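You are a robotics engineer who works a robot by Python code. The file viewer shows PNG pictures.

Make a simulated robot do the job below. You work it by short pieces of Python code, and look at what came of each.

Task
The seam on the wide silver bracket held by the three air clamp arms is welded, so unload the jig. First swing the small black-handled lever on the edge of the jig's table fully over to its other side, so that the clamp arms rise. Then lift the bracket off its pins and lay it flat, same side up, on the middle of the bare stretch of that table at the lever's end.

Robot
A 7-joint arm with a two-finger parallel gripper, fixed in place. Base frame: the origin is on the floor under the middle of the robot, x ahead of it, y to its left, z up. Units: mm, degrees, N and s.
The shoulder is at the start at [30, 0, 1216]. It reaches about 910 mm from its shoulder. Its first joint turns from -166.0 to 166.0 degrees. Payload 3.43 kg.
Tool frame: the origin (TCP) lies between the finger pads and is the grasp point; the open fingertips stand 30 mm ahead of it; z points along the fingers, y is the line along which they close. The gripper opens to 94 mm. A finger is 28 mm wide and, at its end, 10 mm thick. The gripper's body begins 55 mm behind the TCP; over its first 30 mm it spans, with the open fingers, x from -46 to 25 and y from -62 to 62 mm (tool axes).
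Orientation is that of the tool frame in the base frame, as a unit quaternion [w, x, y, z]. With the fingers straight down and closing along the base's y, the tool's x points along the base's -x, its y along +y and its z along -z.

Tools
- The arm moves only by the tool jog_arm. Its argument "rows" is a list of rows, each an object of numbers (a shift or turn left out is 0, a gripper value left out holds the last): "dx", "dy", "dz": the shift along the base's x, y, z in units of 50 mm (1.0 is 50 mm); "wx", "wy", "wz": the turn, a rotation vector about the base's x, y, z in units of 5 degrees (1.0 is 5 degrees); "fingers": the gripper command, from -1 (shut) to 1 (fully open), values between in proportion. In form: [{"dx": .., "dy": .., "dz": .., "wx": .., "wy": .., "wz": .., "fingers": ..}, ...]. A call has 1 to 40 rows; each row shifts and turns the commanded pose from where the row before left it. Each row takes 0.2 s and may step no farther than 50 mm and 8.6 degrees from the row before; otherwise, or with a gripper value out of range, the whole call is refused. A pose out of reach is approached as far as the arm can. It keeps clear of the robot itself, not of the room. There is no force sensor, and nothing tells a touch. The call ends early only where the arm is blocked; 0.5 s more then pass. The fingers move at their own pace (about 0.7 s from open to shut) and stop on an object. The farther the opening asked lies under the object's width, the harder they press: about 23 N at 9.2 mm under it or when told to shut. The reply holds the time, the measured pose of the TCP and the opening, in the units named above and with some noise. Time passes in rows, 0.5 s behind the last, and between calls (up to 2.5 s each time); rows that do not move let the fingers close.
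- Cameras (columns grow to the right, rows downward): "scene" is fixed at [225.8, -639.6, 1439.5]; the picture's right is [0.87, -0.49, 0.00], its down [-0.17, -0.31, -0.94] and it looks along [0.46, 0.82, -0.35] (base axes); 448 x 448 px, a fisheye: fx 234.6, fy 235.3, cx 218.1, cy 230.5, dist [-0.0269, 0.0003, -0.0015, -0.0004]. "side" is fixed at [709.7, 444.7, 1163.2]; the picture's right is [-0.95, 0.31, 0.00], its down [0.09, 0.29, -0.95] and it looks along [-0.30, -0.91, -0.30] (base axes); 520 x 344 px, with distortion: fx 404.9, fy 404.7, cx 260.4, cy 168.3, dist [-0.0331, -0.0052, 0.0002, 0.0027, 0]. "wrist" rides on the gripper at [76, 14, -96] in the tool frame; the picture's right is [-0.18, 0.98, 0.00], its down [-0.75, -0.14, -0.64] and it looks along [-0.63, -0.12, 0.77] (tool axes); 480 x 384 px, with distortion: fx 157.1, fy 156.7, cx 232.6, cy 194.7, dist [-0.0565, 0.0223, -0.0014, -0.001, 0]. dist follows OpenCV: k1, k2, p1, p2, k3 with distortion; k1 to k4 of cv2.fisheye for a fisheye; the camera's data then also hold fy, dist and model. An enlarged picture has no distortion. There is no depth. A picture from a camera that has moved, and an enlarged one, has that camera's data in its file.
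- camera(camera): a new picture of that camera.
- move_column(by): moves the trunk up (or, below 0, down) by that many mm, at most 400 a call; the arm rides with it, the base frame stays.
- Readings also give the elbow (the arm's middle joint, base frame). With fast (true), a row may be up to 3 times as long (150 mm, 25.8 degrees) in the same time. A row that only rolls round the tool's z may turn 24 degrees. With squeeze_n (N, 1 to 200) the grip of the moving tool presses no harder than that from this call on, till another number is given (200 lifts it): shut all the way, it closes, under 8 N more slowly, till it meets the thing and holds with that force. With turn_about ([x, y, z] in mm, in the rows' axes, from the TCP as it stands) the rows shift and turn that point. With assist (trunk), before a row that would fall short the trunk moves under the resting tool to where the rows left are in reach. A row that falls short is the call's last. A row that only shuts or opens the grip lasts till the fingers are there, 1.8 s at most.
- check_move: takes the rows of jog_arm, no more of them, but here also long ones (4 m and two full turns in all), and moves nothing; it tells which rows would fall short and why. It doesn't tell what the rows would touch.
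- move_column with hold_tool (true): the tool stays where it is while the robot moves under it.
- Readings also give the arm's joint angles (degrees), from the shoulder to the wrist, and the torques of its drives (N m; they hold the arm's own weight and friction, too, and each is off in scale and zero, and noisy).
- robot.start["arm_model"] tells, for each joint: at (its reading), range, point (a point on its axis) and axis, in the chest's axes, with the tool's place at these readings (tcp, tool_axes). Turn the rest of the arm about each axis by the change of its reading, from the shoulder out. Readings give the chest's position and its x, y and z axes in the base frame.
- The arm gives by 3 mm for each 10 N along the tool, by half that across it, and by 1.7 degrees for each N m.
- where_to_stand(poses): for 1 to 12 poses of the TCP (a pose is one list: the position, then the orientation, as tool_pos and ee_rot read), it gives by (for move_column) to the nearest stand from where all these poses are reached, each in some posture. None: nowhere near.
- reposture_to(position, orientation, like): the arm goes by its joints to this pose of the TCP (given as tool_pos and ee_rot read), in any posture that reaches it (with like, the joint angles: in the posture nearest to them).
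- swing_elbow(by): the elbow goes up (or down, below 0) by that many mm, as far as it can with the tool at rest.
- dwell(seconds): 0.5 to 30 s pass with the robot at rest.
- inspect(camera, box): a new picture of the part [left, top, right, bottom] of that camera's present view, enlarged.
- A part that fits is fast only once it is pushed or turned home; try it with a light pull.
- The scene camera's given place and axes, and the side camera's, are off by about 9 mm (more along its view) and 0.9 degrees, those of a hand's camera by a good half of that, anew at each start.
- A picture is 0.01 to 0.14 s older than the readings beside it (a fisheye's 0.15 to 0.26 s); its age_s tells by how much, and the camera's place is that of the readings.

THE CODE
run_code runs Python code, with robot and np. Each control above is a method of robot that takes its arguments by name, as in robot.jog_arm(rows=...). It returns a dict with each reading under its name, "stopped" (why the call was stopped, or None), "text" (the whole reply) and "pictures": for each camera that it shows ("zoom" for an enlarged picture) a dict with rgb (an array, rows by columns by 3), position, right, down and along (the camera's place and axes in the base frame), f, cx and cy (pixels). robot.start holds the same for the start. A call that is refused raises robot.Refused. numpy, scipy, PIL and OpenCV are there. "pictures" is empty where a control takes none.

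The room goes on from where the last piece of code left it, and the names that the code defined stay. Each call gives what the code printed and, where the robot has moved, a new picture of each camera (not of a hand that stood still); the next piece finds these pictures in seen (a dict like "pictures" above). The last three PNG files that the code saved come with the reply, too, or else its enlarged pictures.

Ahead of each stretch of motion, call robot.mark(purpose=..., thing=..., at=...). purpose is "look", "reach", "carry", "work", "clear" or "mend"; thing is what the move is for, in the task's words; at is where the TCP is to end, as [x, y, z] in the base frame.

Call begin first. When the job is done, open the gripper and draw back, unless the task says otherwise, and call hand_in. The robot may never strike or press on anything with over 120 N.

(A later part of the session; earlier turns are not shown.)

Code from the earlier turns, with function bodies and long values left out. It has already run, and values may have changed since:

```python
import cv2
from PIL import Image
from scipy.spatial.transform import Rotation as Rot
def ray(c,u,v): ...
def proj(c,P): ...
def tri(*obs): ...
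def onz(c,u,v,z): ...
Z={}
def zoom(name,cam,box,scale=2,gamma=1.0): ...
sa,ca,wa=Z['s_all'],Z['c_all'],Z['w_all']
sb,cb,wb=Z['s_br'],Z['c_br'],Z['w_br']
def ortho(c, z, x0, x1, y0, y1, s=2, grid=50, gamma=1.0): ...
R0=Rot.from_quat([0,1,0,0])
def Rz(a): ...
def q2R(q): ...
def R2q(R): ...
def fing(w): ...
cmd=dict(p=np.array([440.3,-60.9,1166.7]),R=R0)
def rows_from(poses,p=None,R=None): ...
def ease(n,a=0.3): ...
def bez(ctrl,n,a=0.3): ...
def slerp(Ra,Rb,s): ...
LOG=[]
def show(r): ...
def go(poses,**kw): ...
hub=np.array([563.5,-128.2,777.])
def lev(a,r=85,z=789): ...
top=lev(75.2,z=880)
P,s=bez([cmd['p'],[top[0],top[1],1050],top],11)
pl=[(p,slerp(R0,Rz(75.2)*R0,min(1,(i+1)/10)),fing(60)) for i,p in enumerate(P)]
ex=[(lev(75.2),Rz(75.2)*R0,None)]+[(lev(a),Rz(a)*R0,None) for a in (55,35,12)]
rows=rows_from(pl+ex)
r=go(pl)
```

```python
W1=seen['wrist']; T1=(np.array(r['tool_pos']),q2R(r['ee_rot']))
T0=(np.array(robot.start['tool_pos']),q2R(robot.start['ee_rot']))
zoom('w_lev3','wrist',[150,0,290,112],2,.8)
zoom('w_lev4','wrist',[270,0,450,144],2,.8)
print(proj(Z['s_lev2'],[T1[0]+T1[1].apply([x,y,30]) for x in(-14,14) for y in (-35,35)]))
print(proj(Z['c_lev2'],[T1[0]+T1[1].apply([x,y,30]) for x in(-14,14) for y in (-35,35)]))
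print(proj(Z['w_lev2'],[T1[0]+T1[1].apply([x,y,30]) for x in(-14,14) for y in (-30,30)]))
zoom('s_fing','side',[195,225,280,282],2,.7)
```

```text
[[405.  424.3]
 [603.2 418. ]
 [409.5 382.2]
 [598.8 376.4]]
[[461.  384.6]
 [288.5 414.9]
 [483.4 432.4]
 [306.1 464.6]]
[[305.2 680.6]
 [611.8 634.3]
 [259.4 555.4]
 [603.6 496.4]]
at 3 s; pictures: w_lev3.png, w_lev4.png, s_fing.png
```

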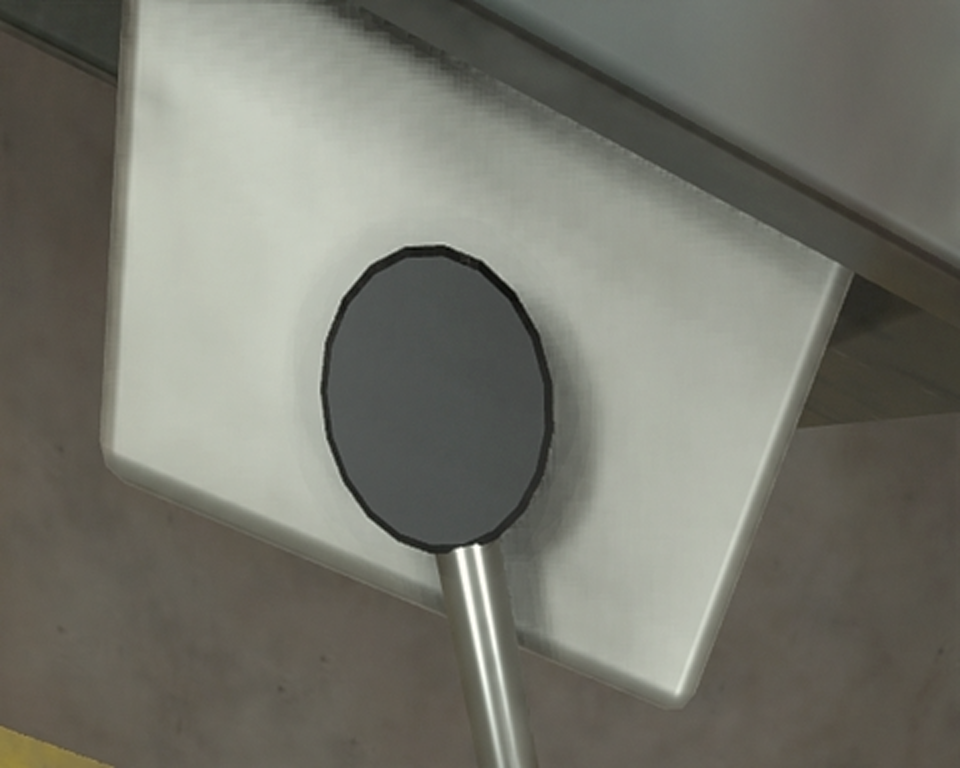

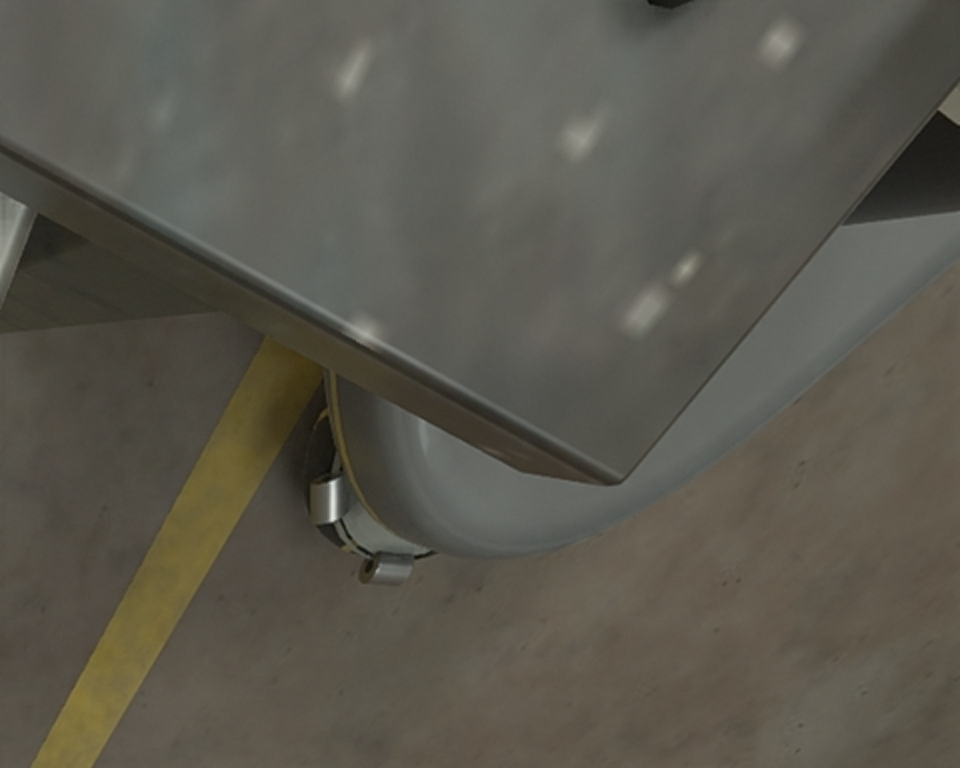

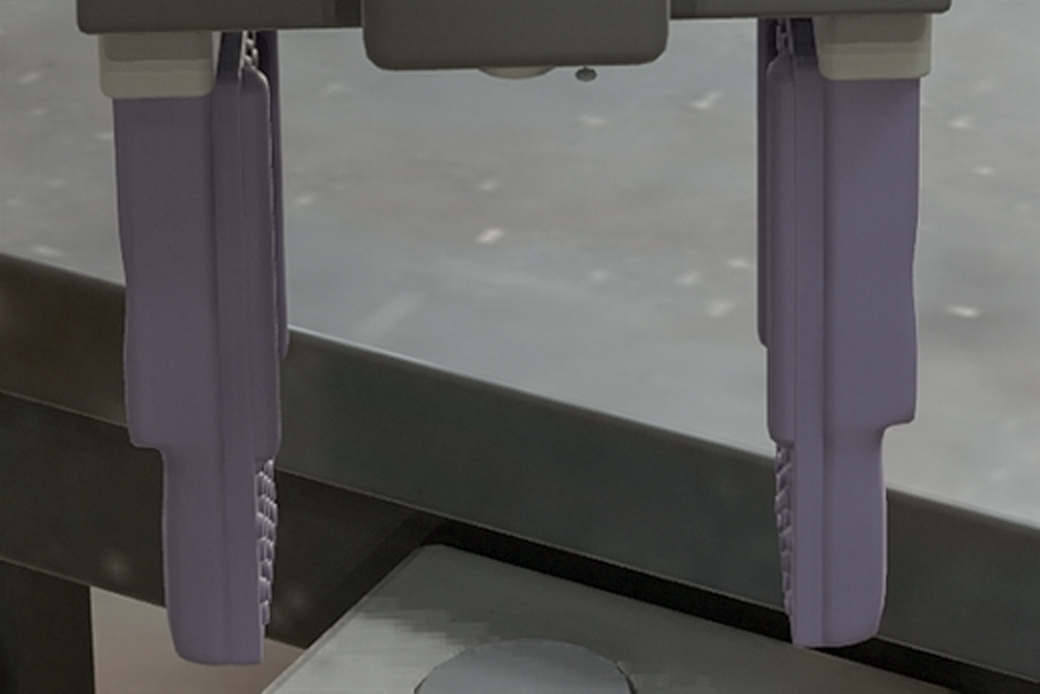

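```python
from scipy.optimize import least_squares
def adj(c,kind,x):
    # x: 6 params (mm, deg) in the camera's own axes
    M=np.stack([c['right'],c['down'],c['along']],1)
    d=dict(c);d['position']=np.array(c['position'])+M@x[:3]
    M2=M@Rot.from_rotvec(np.radians(x[3:])).as_matrix();d['right'],d['down'],d['along']=M2.T
    return d
KI={'s':0,'c':1,'w':2}
s2,c2,w2,w3,w4,sf=Z['s_lev2'],Z['c_lev2'],Z['w_lev2'],Z['w_lev3'],Z['w_lev4'],Z['s_fing']
s,c,w=Z['s_lev'],Z['c_lev'],Z['w_lev']
OB={ 'hub':[('s',s,467,214,2),('c',c,427,484,3),('w',w,297,420,2),('w',w3,438,406,3)],
 'end':[('s',s,467,518,2),('c',c,331,226,4),('w',w,682,455,3),('w',w2,444,549,4)],
 'st':[('c',c,369,338,3),('w',w,520,437,3),('w',w2,411,366,4)],
 'cA':[('s',s,614,405,4),('c',c,289,443,4),('w',w,463,297,3),('w',w3,680,697,5)],
 'cB':[('s',s,230,284,4),('c',c,597,507,4),('w',w,283,560,3),('w',w3,113,458,5)],
 'bolt1':[('s',s2,811,352,1.5),('c',c2,83,788,1.5),('w',wa,980,317,1.5)],
 'bolt2':[('s',sa,186,410,1.5),('c',cb,630,43,2)],
 'corner1':[('s',s2,878,443,2),('c',c2,14,675,2),('w',wa,1088,291,1.5),('w',w4,620,478,5)],
 'weld1':[('s',sb,375,344,2),('c',cb,288,342,2),('w',wb,335,418,2)],
 'ribA':[('s',sb,353,352,2),('c',cb,290,306,3),('w',wb,386,440,3)],
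 'ribB':[('s',sb,281,346,2),('c',cb,339,316,3),('w',wb,398,497,3)],
 'weld2':[('s',sb,553,261,2),('c',cb,336,885,3)],
 'nut1':[('s',sb,360,124,2),('c',cb,428,490,3)],
 'hole1':[('s',sb,385,244,2),('c',ca,532,983,2)],
 'tiltdown':[('s',sa,1183,487,2),('c',ca,137,467,2)],
 'stop':[('s',sa,1238,347,3),('c',ca,68,556,2)],
}
def TP(T,v): return T[0]+T[1].apply(v)
def gobs(g):
    a,b1,b2,z,hw=g
    o=[('s',s2,391,203,1.5,TP(T1,[-a,-b2,z])),('s',s2,444,202,1.5,TP(T1,[-a,-b1,z])),('s',s2,575,198,1.5,TP(T1,[-a,b1,z])),('s',s2,628,197,1.5,TP(T1,[-a,b2,z])),
     ('c',c2,281,300,1.5,TP(T1,[a,b2,z])),('c',c2,329,292,1.5,TP(T1,[a,b1,z])),('c',c2,443,273,1.5,TP(T1,[a,-b1,z])),('c',c2,489,265,1.5,TP(T1,[a,-b2,z])),
     ('w',W1,114,270,1,TP(T1,[a,-b2,z])),('w',W1,156,268,1,TP(T1,[a,-b1,z])),('w',W1,278.5,257.5,1,TP(T1,[a,b1,z])),('w',W1,336,252,1,TP(T1,[a,b2,z])),
     ('s',sf,262,663,4,TP(T1,[-hw,-31.5,30])),('s',sf,796,645,4,TP(T1,[-hw,31.5,30])),
     ('c',c2,298,488,2,TP(T1,[hw,31.5,30])),('c',c2,455,458,2,TP(T1,[hw,-31.5,30])),
     ('w',w2,232,572,4,TP(T1,[hw,-31.5,30])),('w',w2,607,508,4,TP(T1,[hw,31.5,30]))]
    return o
def BA(OB,gobs,g0,verbose=True):
    names=list(OB);P0=[tri(*[(o[1],o[2],o[3]) for o in OB[n]])[0] for n in names]
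    ng=len(g0)
    def res(x,det=False):
        C=x[:18].reshape(3,6);g=x[18:18+ng];P=x[18+ng:].reshape(-1,3);out=[];D=[]
        for n,p in zip(names,P):
            for k,cam,u,v,sg in OB[n]:
                e=proj(adj(cam,k,C[KI[k]]),p)[0]-[u,v];out+=list(e/sg);D.append((n,k,e))
        for k,cam,u,v,sg,p in gobs(g):
            e=proj(adj(cam,k,C[KI[k]]),p)[0]-[u,v];out+=list(e/sg);D.append(('g',k,e))
        out+=list((C/np.array([[5,5,7,.55,.55,.55]]*2+[[3,3,3,.33,.33,.33]])).ravel())
        return D if det else np.array(out)
    x0=np.r_[np.zeros(18),g0,np.ravel(P0)]
    so=least_squares(res,x0,loss='soft_l1',f_scale=1.5)
    x=so.x
    if verbose:
        print(np.round(x[:18].reshape(3,6),2).tolist(),x[18:18+ng],so.cost)
        for n,k,e in res(x,True):
            if np.abs(e).max()>3: print('  res',n,k,e)
    return x[:18].reshape(3,6),dict(zip(names,x[18+ng:].reshape(-1,3)))
CAL,PT=BA(OB,gobs,[22,22,40,-68,10])
for k in PT: print(k,PT[k])
d=PT['end']-PT['hub'];print(np.degrees(np.arctan2(d[1],d[0])),np.linalg.norm(d[:2]))
d=PT['cB']-PT['cA'];print(np.degrees(np.arctan2(d[1],d[0]))+90)
d=PT['bolt2']-PT['bolt1'];print(np.degrees(np.arctan2(d[1],d[0]))+90,np.linalg.norm(d))
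```

```text
[[-1.94, -4.77, -0.63, -0.02, -0.16, 0.02], [1.58, -4.28, -3.19, 0.44, 0.43, 0.19], [2.37, -2.62, 7.2, 0.07, -0.1, -0.22]] [ 23.4  21.5  39.2 -64.7  12.5] 11.51781097422827
  res g s [-6.5  0. ]
  res g w [3.2 0.9]
hub [ 565.9 -127.2  781.6]
end [592.9 -26.  785.3]
st [581.9 -68.4 780.2]
cA [547.9 -78.  763. ]
cB [ 615.5 -144.7  762.8]
bolt1 [ 438.7 -106.6  814.4]
bolt2 [ 835.6 -500.6  814.1]
corner1 [438.6 -44.7 808.5]
weld1 [ 457.1 -519.4  929.9]
ribA [ 466.1 -511.1  930.2]
ribB [ 483.6 -525.1  930.3]
weld2 [ 372.8 -612.2  930.1]
nut1 [ 444.1 -582.6  983.5]
hole1 [ 416.6 -658.4  929.4]
tiltdown [312.4 -91.2 863.9]
stop [ 194.1 -208.9  888.5]
75.03747058635071 104.68636330263823
45.40402447431909
45.208470861533335 559.2209702615394
at 3 s; pictures: none, as the robot has not moved
```

```python
hub=np.array([565.9,-127.2,783.])
g=lev(75,84,794)
P,s_=bez([cmd['p'],[g[0],g[1],850],g],5)
robot.mark(purpose='reach',thing='black-handled lever',at=[float(x) for x in g])
r=go([(p,Rz(75)*R0,fing(48)) for p in P]+[(g,Rz(75)*R0,-1)])
zoom('w_l','wrist',[150,80,330,224],1.5,.8)
```

```text
t 5.3 stopped None pos [588.0, -48.0, 793.2] err [ 0.4 -1.9 -0.8] roterr [0.  0.2 0.3] w 23.0
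  q [9.9, 75.5, 8.0, 75.3, -15.6, 30.3, -69.5] tau [-0.86, -23.21, 1.0, -3.55, -0.24, -0.28, -0.09] elbow [388.5, -60.3, 1273.5]
at 5 s; pictures: scene, wrist, side, w_l.png
```

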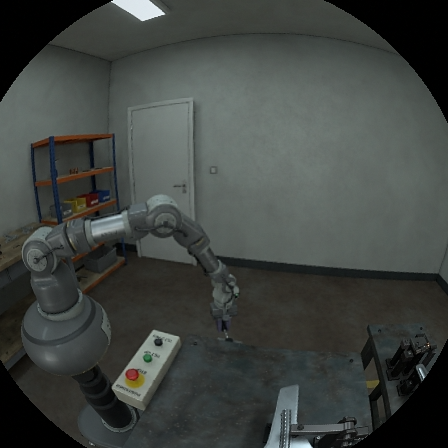

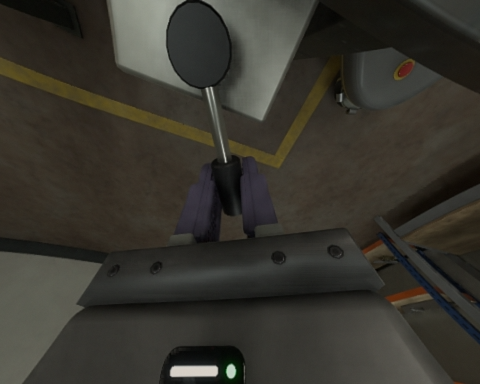

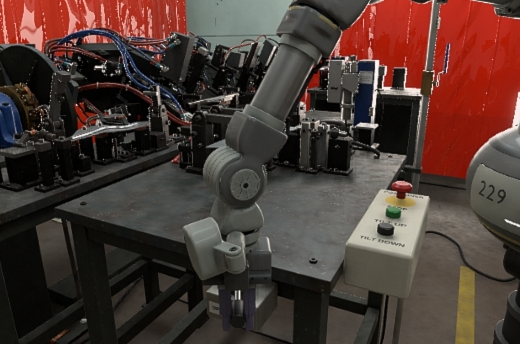

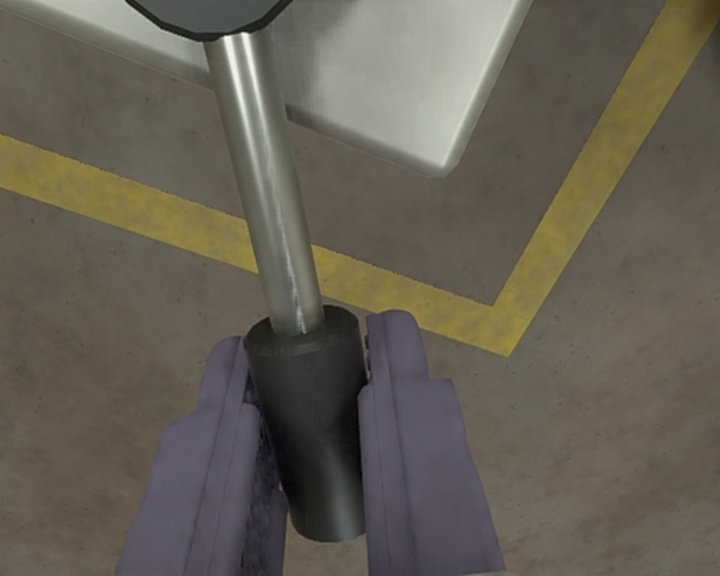

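```python
cmd['p']=cmd['p']+np.array([0.2,-1.8,-0.6])
p0=cmd['p'].copy();Rg=cmd['R']
def arc(da): return (hub+Rz(da).apply(p0-hub),Rz(da)*Rg,-1)
robot.mark(purpose='work',thing='black-handled lever',at=[float(x) for x in arc(-61)[0]])
r=go([arc(-61*t) for t in ease(12,.25)])
zoom('w_l','wrist',[90,0,330,192],1.5,.8)
zoom('s_l','side',[150,240,300,340],1.5,.8)
zoom('s_br3','side',[170,60,350,180],2,.7)
```

```text
t 8.1 stopped None pos [645.3, -105.9, 795.3] err [-0.6  2.   1.9] roterr [0.2 0.  0.8] w 21.7
  q [9.1, 83.9, -1.8, 52.4, 3.0, 43.7, -26.3] tau [1.35, -25.46, -2.32, -5.82, -0.42, -0.68, 0.32] elbow [392.3, -59.2, 1216.4]
at 8 s; pictures: scene, wrist, side, w_l.png, s_l.png, s_br3.png
```

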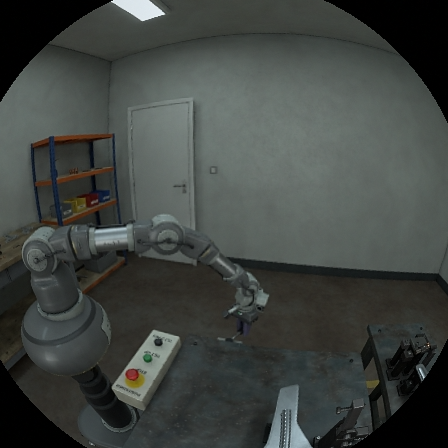

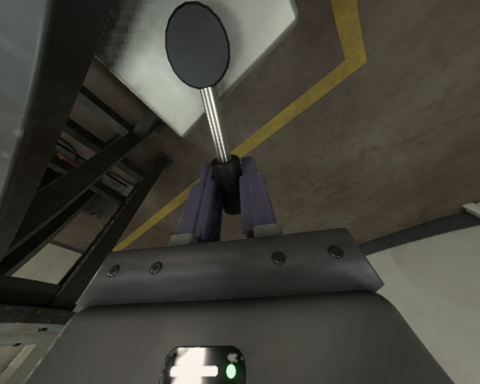

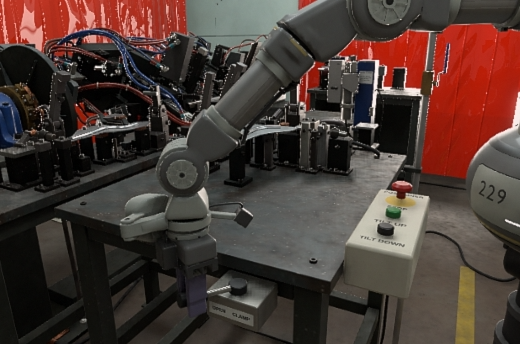

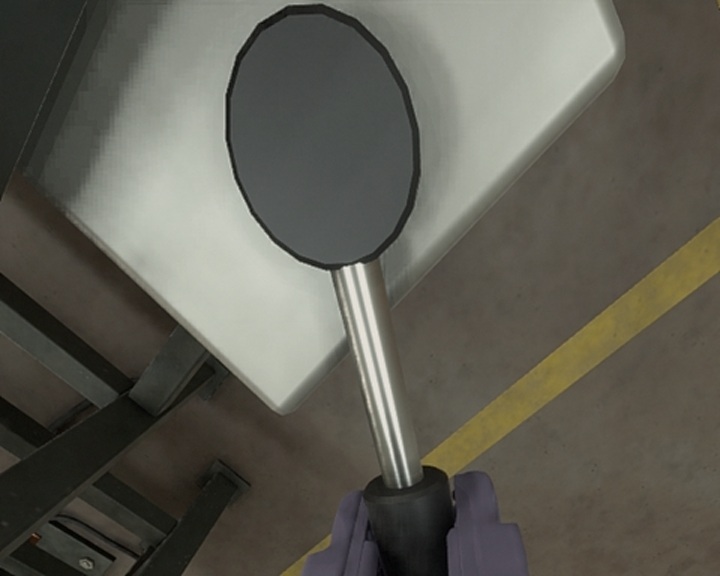

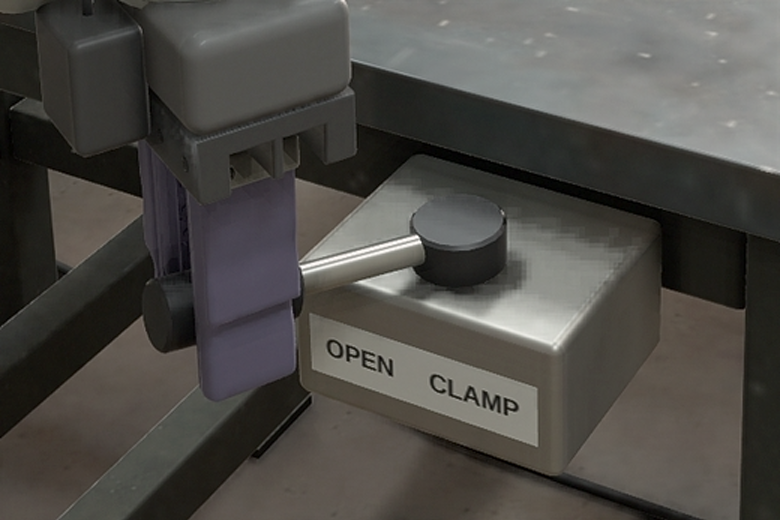

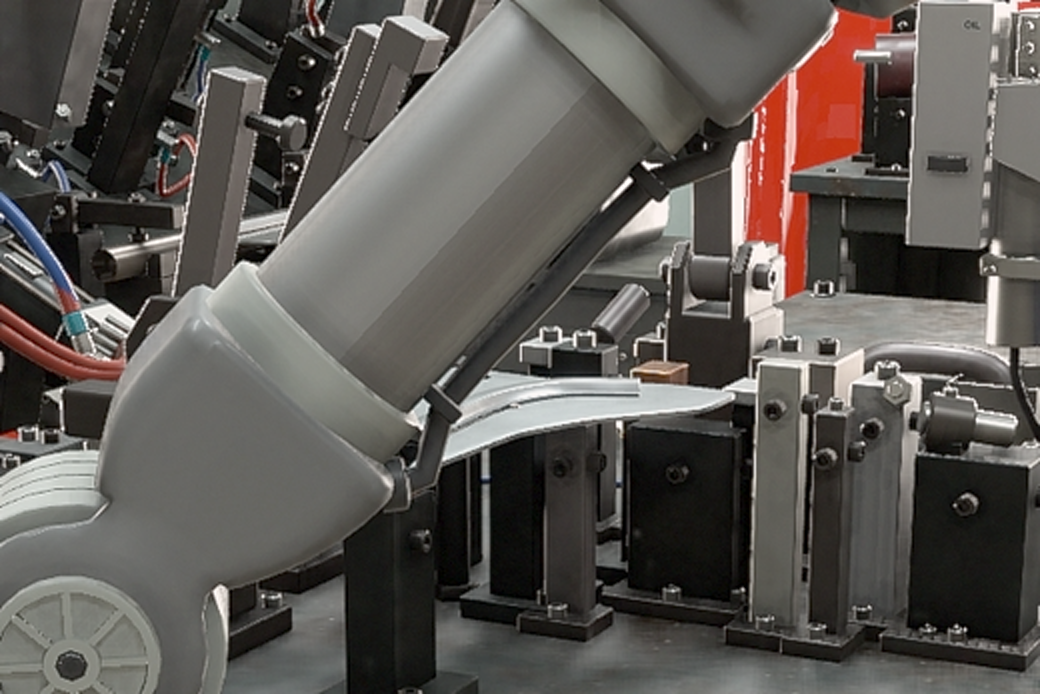

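```python
def A(c,k): return adj(c,k,CAL[KI[k]])
wl=A(Z['w_l'],'w')
cB=onz(wl,283,408,763);cA=onz(wl,619,55,763);hb=onz(wl,322,143,781.6);st=onz(wl,403,485,781)
print(cA,cB,hb,st)
d=cB-cA;nb=np.degrees(np.arctan2(d[1],d[0]))+90
sh0=onz(wl,356,266,776);d=st-sh0;print(nb,np.degrees(np.arctan2(d[1],d[0])))
d=st-PT['hub'];print(np.degrees(np.arctan2(d[1],d[0])))
sl=A(Z['s_l'],'s')
for a in (12,15,18):
    print(a,proj(sl,[lev(a,104.7,785.3),lev(a,61,780)]))
zoom('c_br4','scene',[240,375,350,448],2.5,.9)
Image.fromarray(ortho(A(Z['c_br4'],'c'),930,230,580,-750,-420,s=3)).save('o1.png')
```

```text
[548.8 -77.2 763. ] [ 615.  -143.8  763. ] [ 565.  -126.8  781.6] [ 625.3 -111.4  781. ]
44.8276112633611 14.203243772159539
14.898060529010499
12 [[149.1 307.8]
 [284.7 279.4]]
15 [[155.6 317.3]
 [288.9 284.6]]
18 [[163.1 326.6]
 [293.6 289.7]]
at 8 s; pictures: c_br4.png, o1.png
```

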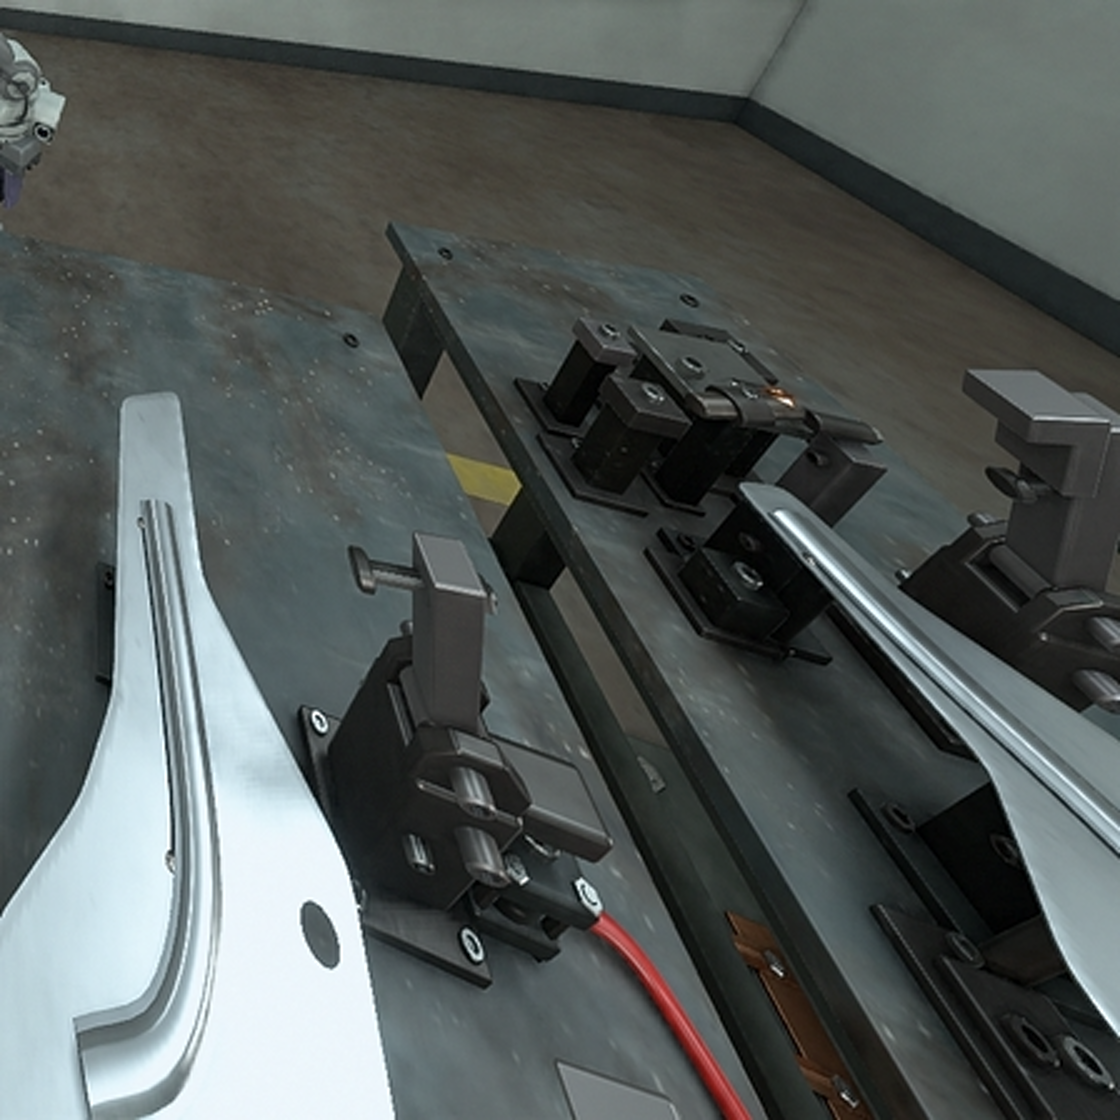

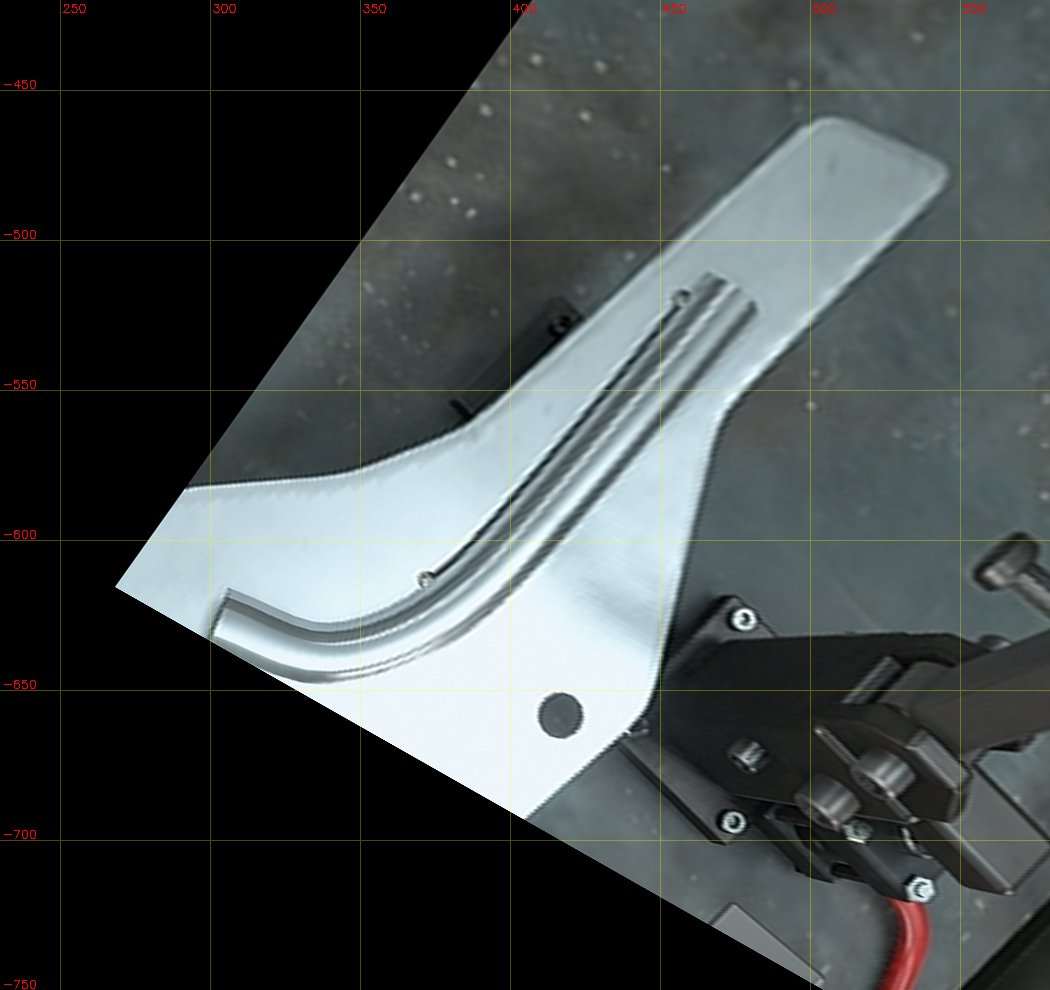

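```python
T2=(np.array(r['tool_pos']),q2R(r['ee_rot']));Q2=r['joint angles']
zoom('s_h','side',[100,130,310,330],2,.7)
zoom('c_h','scene',[210,265,285,340],2,.8)
zoom('s_arm','side',[175,60,275,150],2,.7)
print(robot.start['arm_model'])
```

```text
{'at': [2.71, 15.4, -6.83, 114.3, 2.35, 50.44, -10.79], 'range': [[-164.0, 164.0], [-84.0, 118.0], [-147.0, 147.0], [2.0, 147.0], [-164.0, 164.0], [-115.0, 115.0], [-172.0, 172.0]], 'point': [[29.8, 0.0, -165.4], [29.8, 0.0, 0.2], [58.7, -1.3, 105.5], [161.9, -10.7, 341.3], [267.1, -29.2, 301.8], [440.1, -62.2, 156.3], [440.1, -62.2, 86.3]], 'axis': [[0.0002, 0.0, -1.0], [0.0474, 0.9989, 0.0], [0.265, -0.0126, 0.9642], [0.1615, 0.9864, -0.0315], [0.7574, -0.1444, -0.6368], [0.1873, 0.9823, 0.0001], [0.0002, 0.0001, -1.0]], 'slides': [False, False, False, False, False, False, False], 'tcp': [440.1, -62.2, -48.7], 'tool_axes': [[-1.0, 0.0001, -0.0002], [0.0001, 1.0, 0.0001], [0.0002, 0.0001, -1.0]]}
at 8 s; pictures: s_h.png, c_h.png, s_arm.png
```

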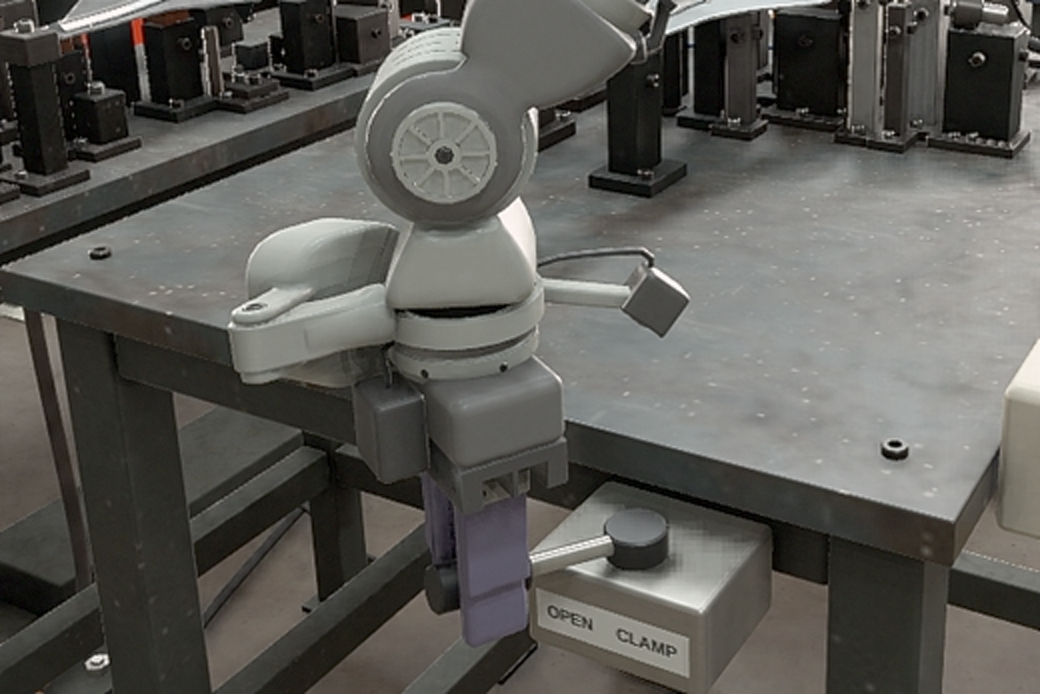

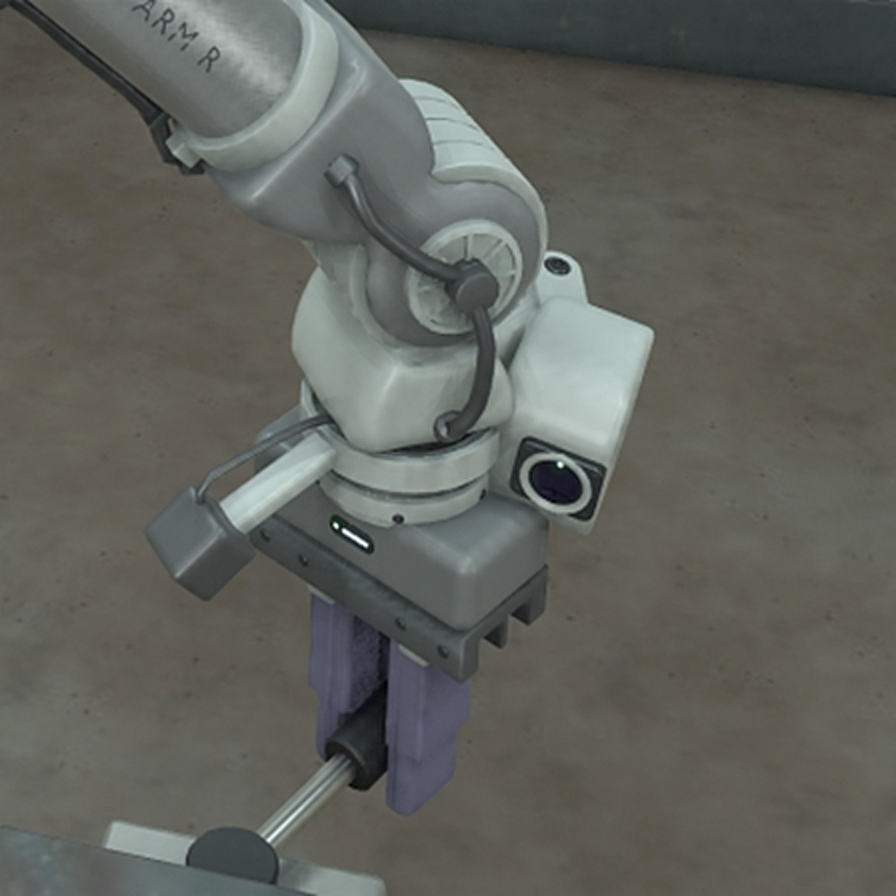

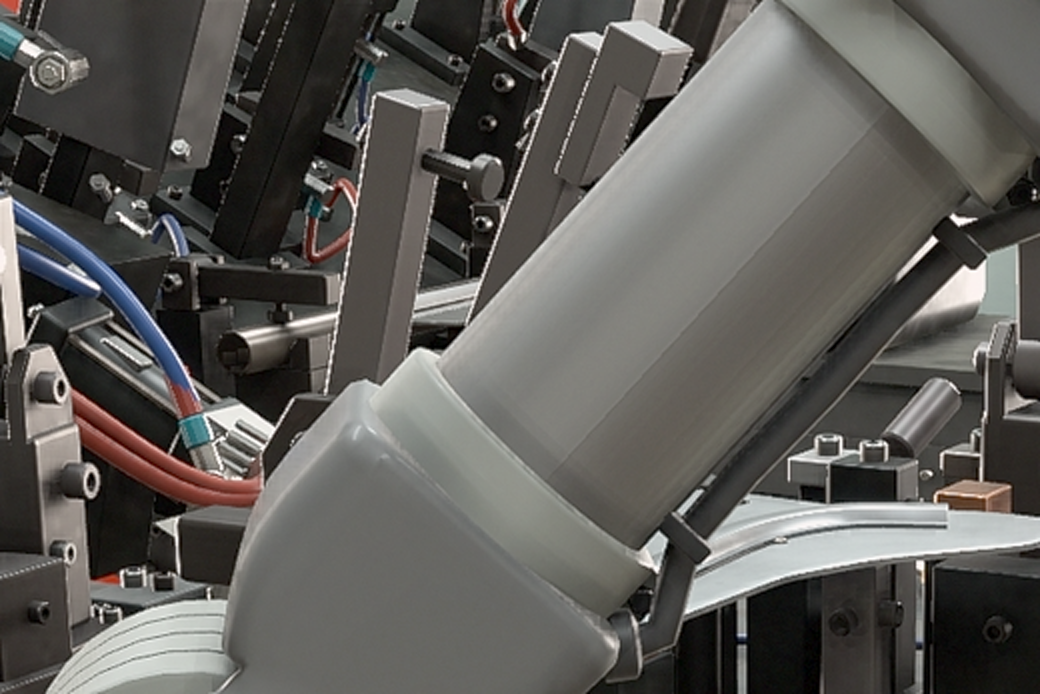

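```python
sA=A(Z['s_arm'],'s');c4=A(Z['c_br4'],'c');s3=A(Z['s_br3'],'s')
print('pad1',tri((sA,487,176),(c4,358,568)))
print('tip1',tri((sA,410,100),(c4,447,565)))
print('tip2',tri((sA,690,50),(c4,558,1063)), tri((sA,665,55),(c4,558,1063)))
sh=A(Z['s_h'],'s');ch=A(Z['c_h'],'c')
for nm,o in dict(bolt=[(sh,256,307),(ch,557,264)],cam=[(sh,660,300),(ch,200,545)],hous=[(sh,262,243),(ch,652,332)]).items():
    p,e=tri(*o);print(nm,T2[1].inv().apply(p-T2[0]),e)
poly=np.array([(503,-459),(546,-477),(472,-556),(448,-652),(440,-665),(385,-712),(350,-700),(290,-650),(258,-612),(288,-583),(345,-578),(385,-561)],float)
def cen(poly):
    x,y=poly.T;x2,y2=np.roll(x,-1),np.roll(y,-1);cr=x*y2-x2*y;a=cr.sum()/2
    return abs(a),np.array([((x+x2)*cr).sum(),((y+y2)*cr).sum()])/(6*a)
print(cen(poly))
zoom('s_rib','side',[222,132,248,149],2,.8)
zoom('c_rib','scene',[276,402,298,424],2,1)
```

```text
pad1 (array([ 476.7, -615.2, 1063.5]), array([0.2, 0.2]))
tip1 (array([ 497.9, -636.7, 1087.7]), array([0.6, 0.6]))
tip2 (array([ 386.3, -693.1, 1101.9]), array([5.2, 5.2])) (array([ 391.9, -694.9, 1098.4]), array([1.5, 1.5]))
bolt [ -85.1   -1.  -143.6] [0.4 0.4]
cam [  86.5   15.4 -111.1] [1.7 1.7]
hous [ -68.1  -51.8 -149.8] [0.3 0.3]
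(np.float64(27157.0), array([ 397.2, -599.1]))
at 8 s; pictures: s_rib.png, c_rib.png
```

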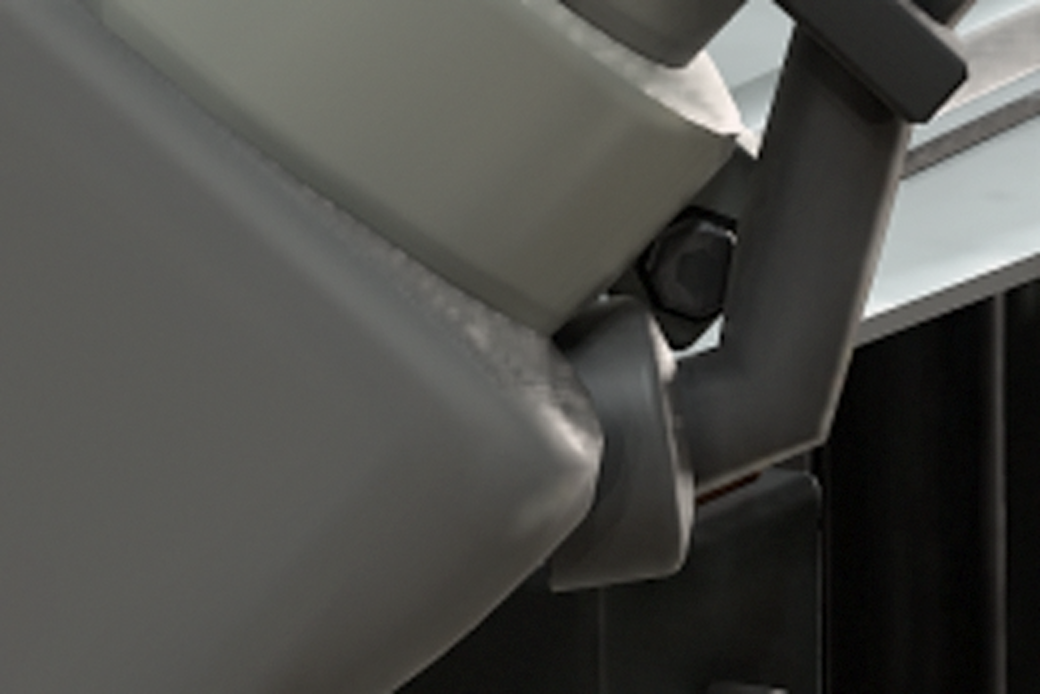

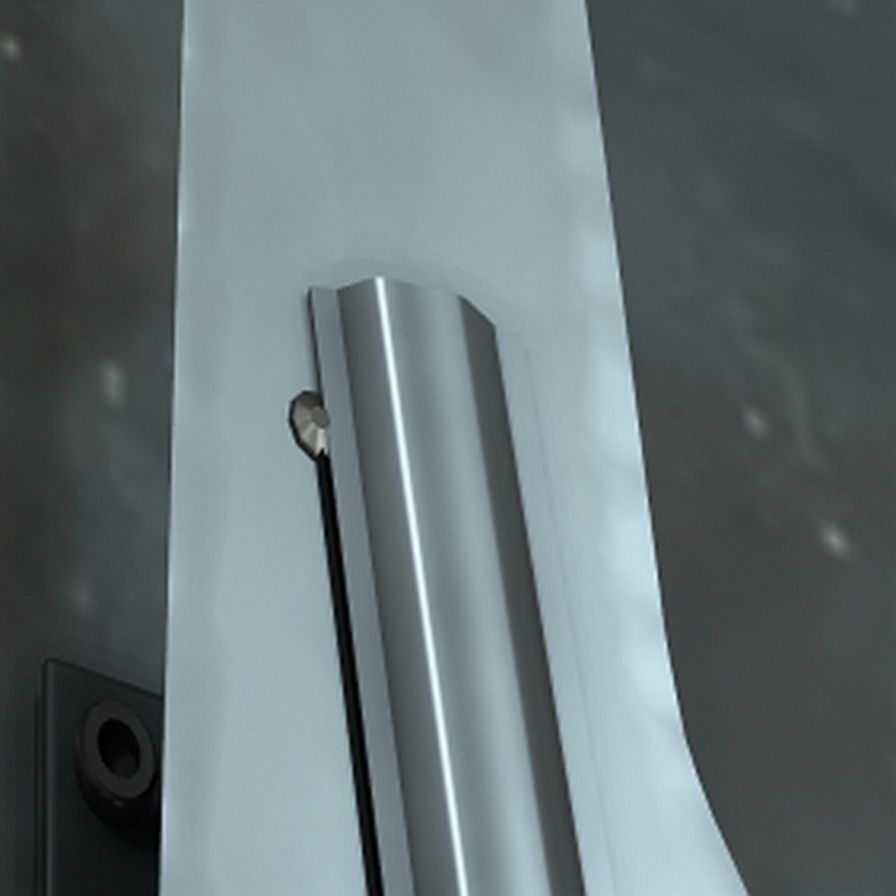

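```python
zoom('c_e','scene',[268,418,314,448],2,1)
Image.fromarray(ortho(A(Z['c_e'],'c'),930,340,500,-670,-510,s=6,grid=20)).save('o1.png')
Image.fromarray(ortho(A(ca,'c'),809,130,930,-760,0,s=1.3,grid=100)).save('o2.png')
```

```text
at 8 s; pictures: c_e.png, o1.png, o2.png
```

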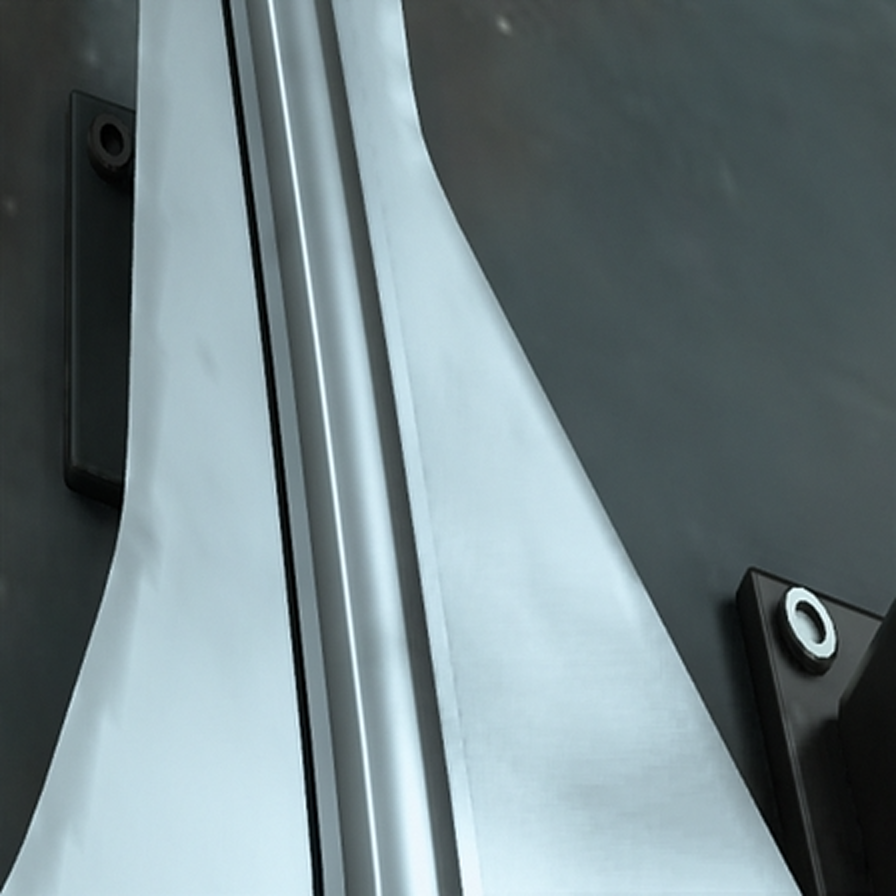

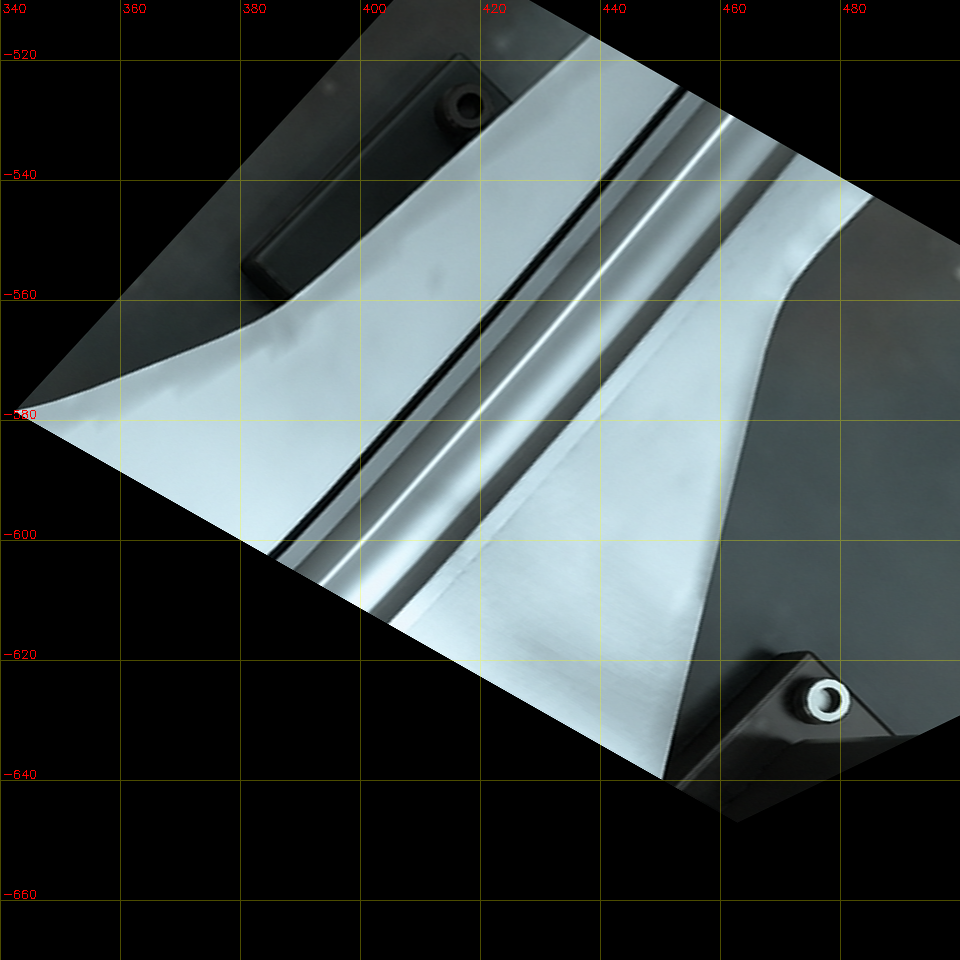

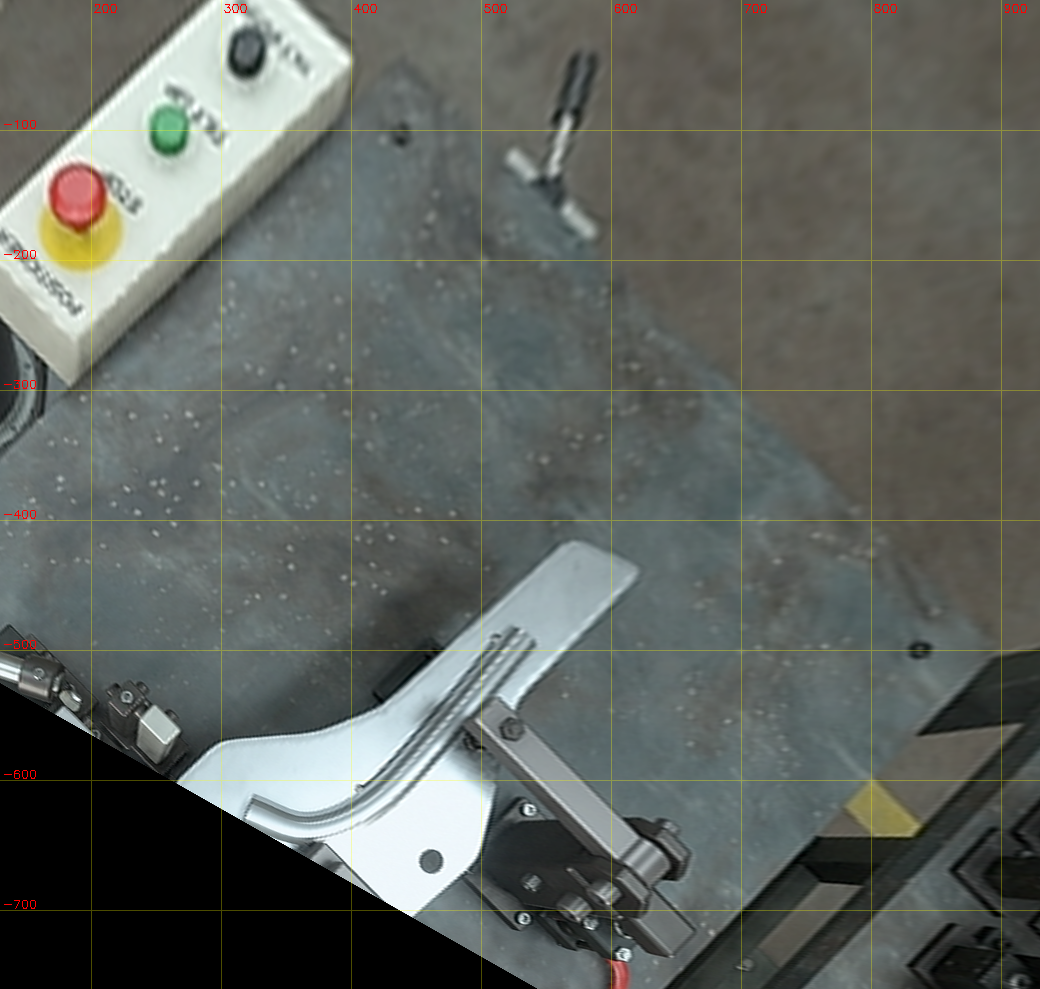

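```python
YG=55.;G=np.array([431.7,-572.3,954.5]);tl=np.array([np.cos(np.radians(YG)),np.sin(np.radians(YG)),0])
pre=G+30*tl;pre[2]=973
p0=cmd['p'].copy();Ra=cmd['R']
up=p0+[0,0,85]
seg1=[(p0,Ra,fing(45))]+[(p0+[0,0,h],Ra,fing(45)) for h in (10,38)]+[(up,Ra,fing(60))]
ctrl=[up,up+[0,0,150],pre+230*tl+[0,0,90],pre+90*tl+[0,0,45],pre]
T=np.linspace(0,1,400)
from math import comb
def bezs(ctrl,fr):
    ctrl=np.array(ctrl,float);k=len(ctrl)-1;B=sum(comb(k,i)*(T**i*(1-T)**(k-i))[:,None]*ctrl[i] for i in range(k+1))
    L=np.r_[0,np.cumsum(np.linalg.norm(np.diff(B,axis=0),axis=1))]
    return np.stack([np.interp(np.array(fr)*L[-1],L,B[:,j]) for j in range(3)],1),L[-1]
v=np.r_[np.ones(10),.92,.75,.55,.35,.15];fr=np.cumsum(v)/v.sum()
P,L=bezs(ctrl,fr);print(L,L/v.sum())
seg2=[(p,slerp(Ra,Rz(YG)*R0,min(1,f/.85)),1) for p,f in zip(P,fr)]
print(P)
pe=np.array([560,-385,836.])
ex=[(G,Rz(YG)*R0,None),(G+[0,0,30],Rz(YG)*R0,None),(pe+[0,0,150],Rz(YG-90)*R0,None),(pe,Rz(YG-90)*R0,None)]
print(robot.check_move(rows=rows_from(seg1+seg2+ex))['text'])
```

```text
563.2765326779961 44.28274627971667
[[ 643.6 -116.5  921.4]
 [ 636.7 -140.8  957.6]
 [ 626.4 -174.4  984.3]
 [ 613.8 -212.4 1003. ]
 [ 599.7 -252.4 1015.6]
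 [ 584.2 -293.2 1023.2]
 [ 567.5 -334.  1026.6]
 [ 549.5 -374.4 1026. ]
 [ 530.2 -414.1 1021.7]
 [ 509.7 -452.5 1013.7]
 [ 489.8 -486.4 1003.1]
 [ 472.9 -512.7  992. ]
 [ 460.3 -531.3  982.5]
 [ 452.3 -542.8  975.9]
 [ 448.9 -547.7  973. ]]
every row is in reach
at 8 s; pictures: scene, wrist, side
```

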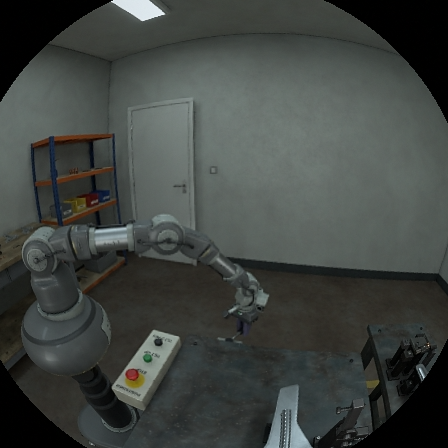

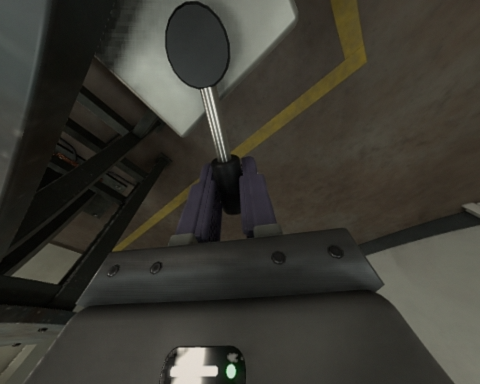

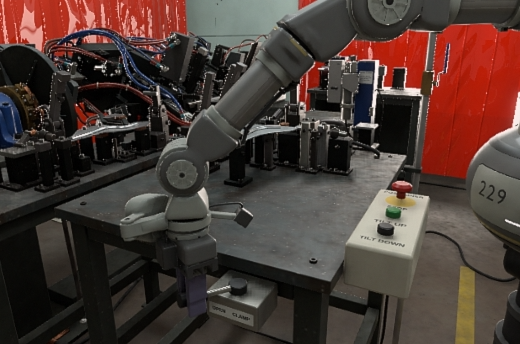

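```python
up=p0+[0,0,70]
seg1=[(p0,Ra,fing(45))]+[(p0+[0,0,h],Ra,fing(45)) for h in (14,44,70)]
robot.mark(purpose='clear',thing='black-handled lever',at=[float(x) for x in up])
r=go(seg1)
ctrl=[up,up+[0,0,160],pre+230*tl+[0,0,90],pre+90*tl+[0,0,45],pre]
v=np.r_[.45,.85,np.ones(9),.92,.75,.55,.35,.15];fr=np.cumsum(v)/v.sum()
P,L=bezs(ctrl,fr)
seg2=[(p,slerp(Ra,Rz(YG)*R0,min(1,f/.85)),1) for p,f in zip(P,fr)]
robot.mark(purpose='reach',thing='wide silver bracket',at=[float(x) for x in G])
r=go(seg2)
T3=(np.array(r['tool_pos']),q2R(r['ee_rot']))
zoom('w_b','wrist',[90,0,370,224],2,.9)
zoom('s_b','side',[185,60,335,170],2,.7)
zoom('c_b','scene',[250,345,350,448],2,.9)
```

```text
t 9.9 stopped None pos [645.0, -107.5, 863.3] err [-0.9  0.4 -0.1] roterr [ 0.1  0.  -0.1] w 44.6
  q [8.9, 74.0, -2.1, 61.1, 2.9, 45.0, -25.5] tau [-1.07, -24.85, -0.93, -5.54, -0.25, -0.12, 0.01] elbow [386.3, -56.8, 1281.2]
t 13.6 stopped None pos [448.6, -546.7, 972.7] err [-0.3  1.  -0.3] roterr [ 0.3  0.2 -0.2] w 93.8
  q [54.5, 76.3, 6.5, 35.3, -6.6, 68.8, -105.3] tau [-0.8, -26.47, 0.03, -7.01, -0.28, -0.1, -0.05] elbow [245.0, -293.2, 1264.4]
at 14 s; pictures: scene, wrist, side, w_b.png, s_b.png, c_b.png
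```

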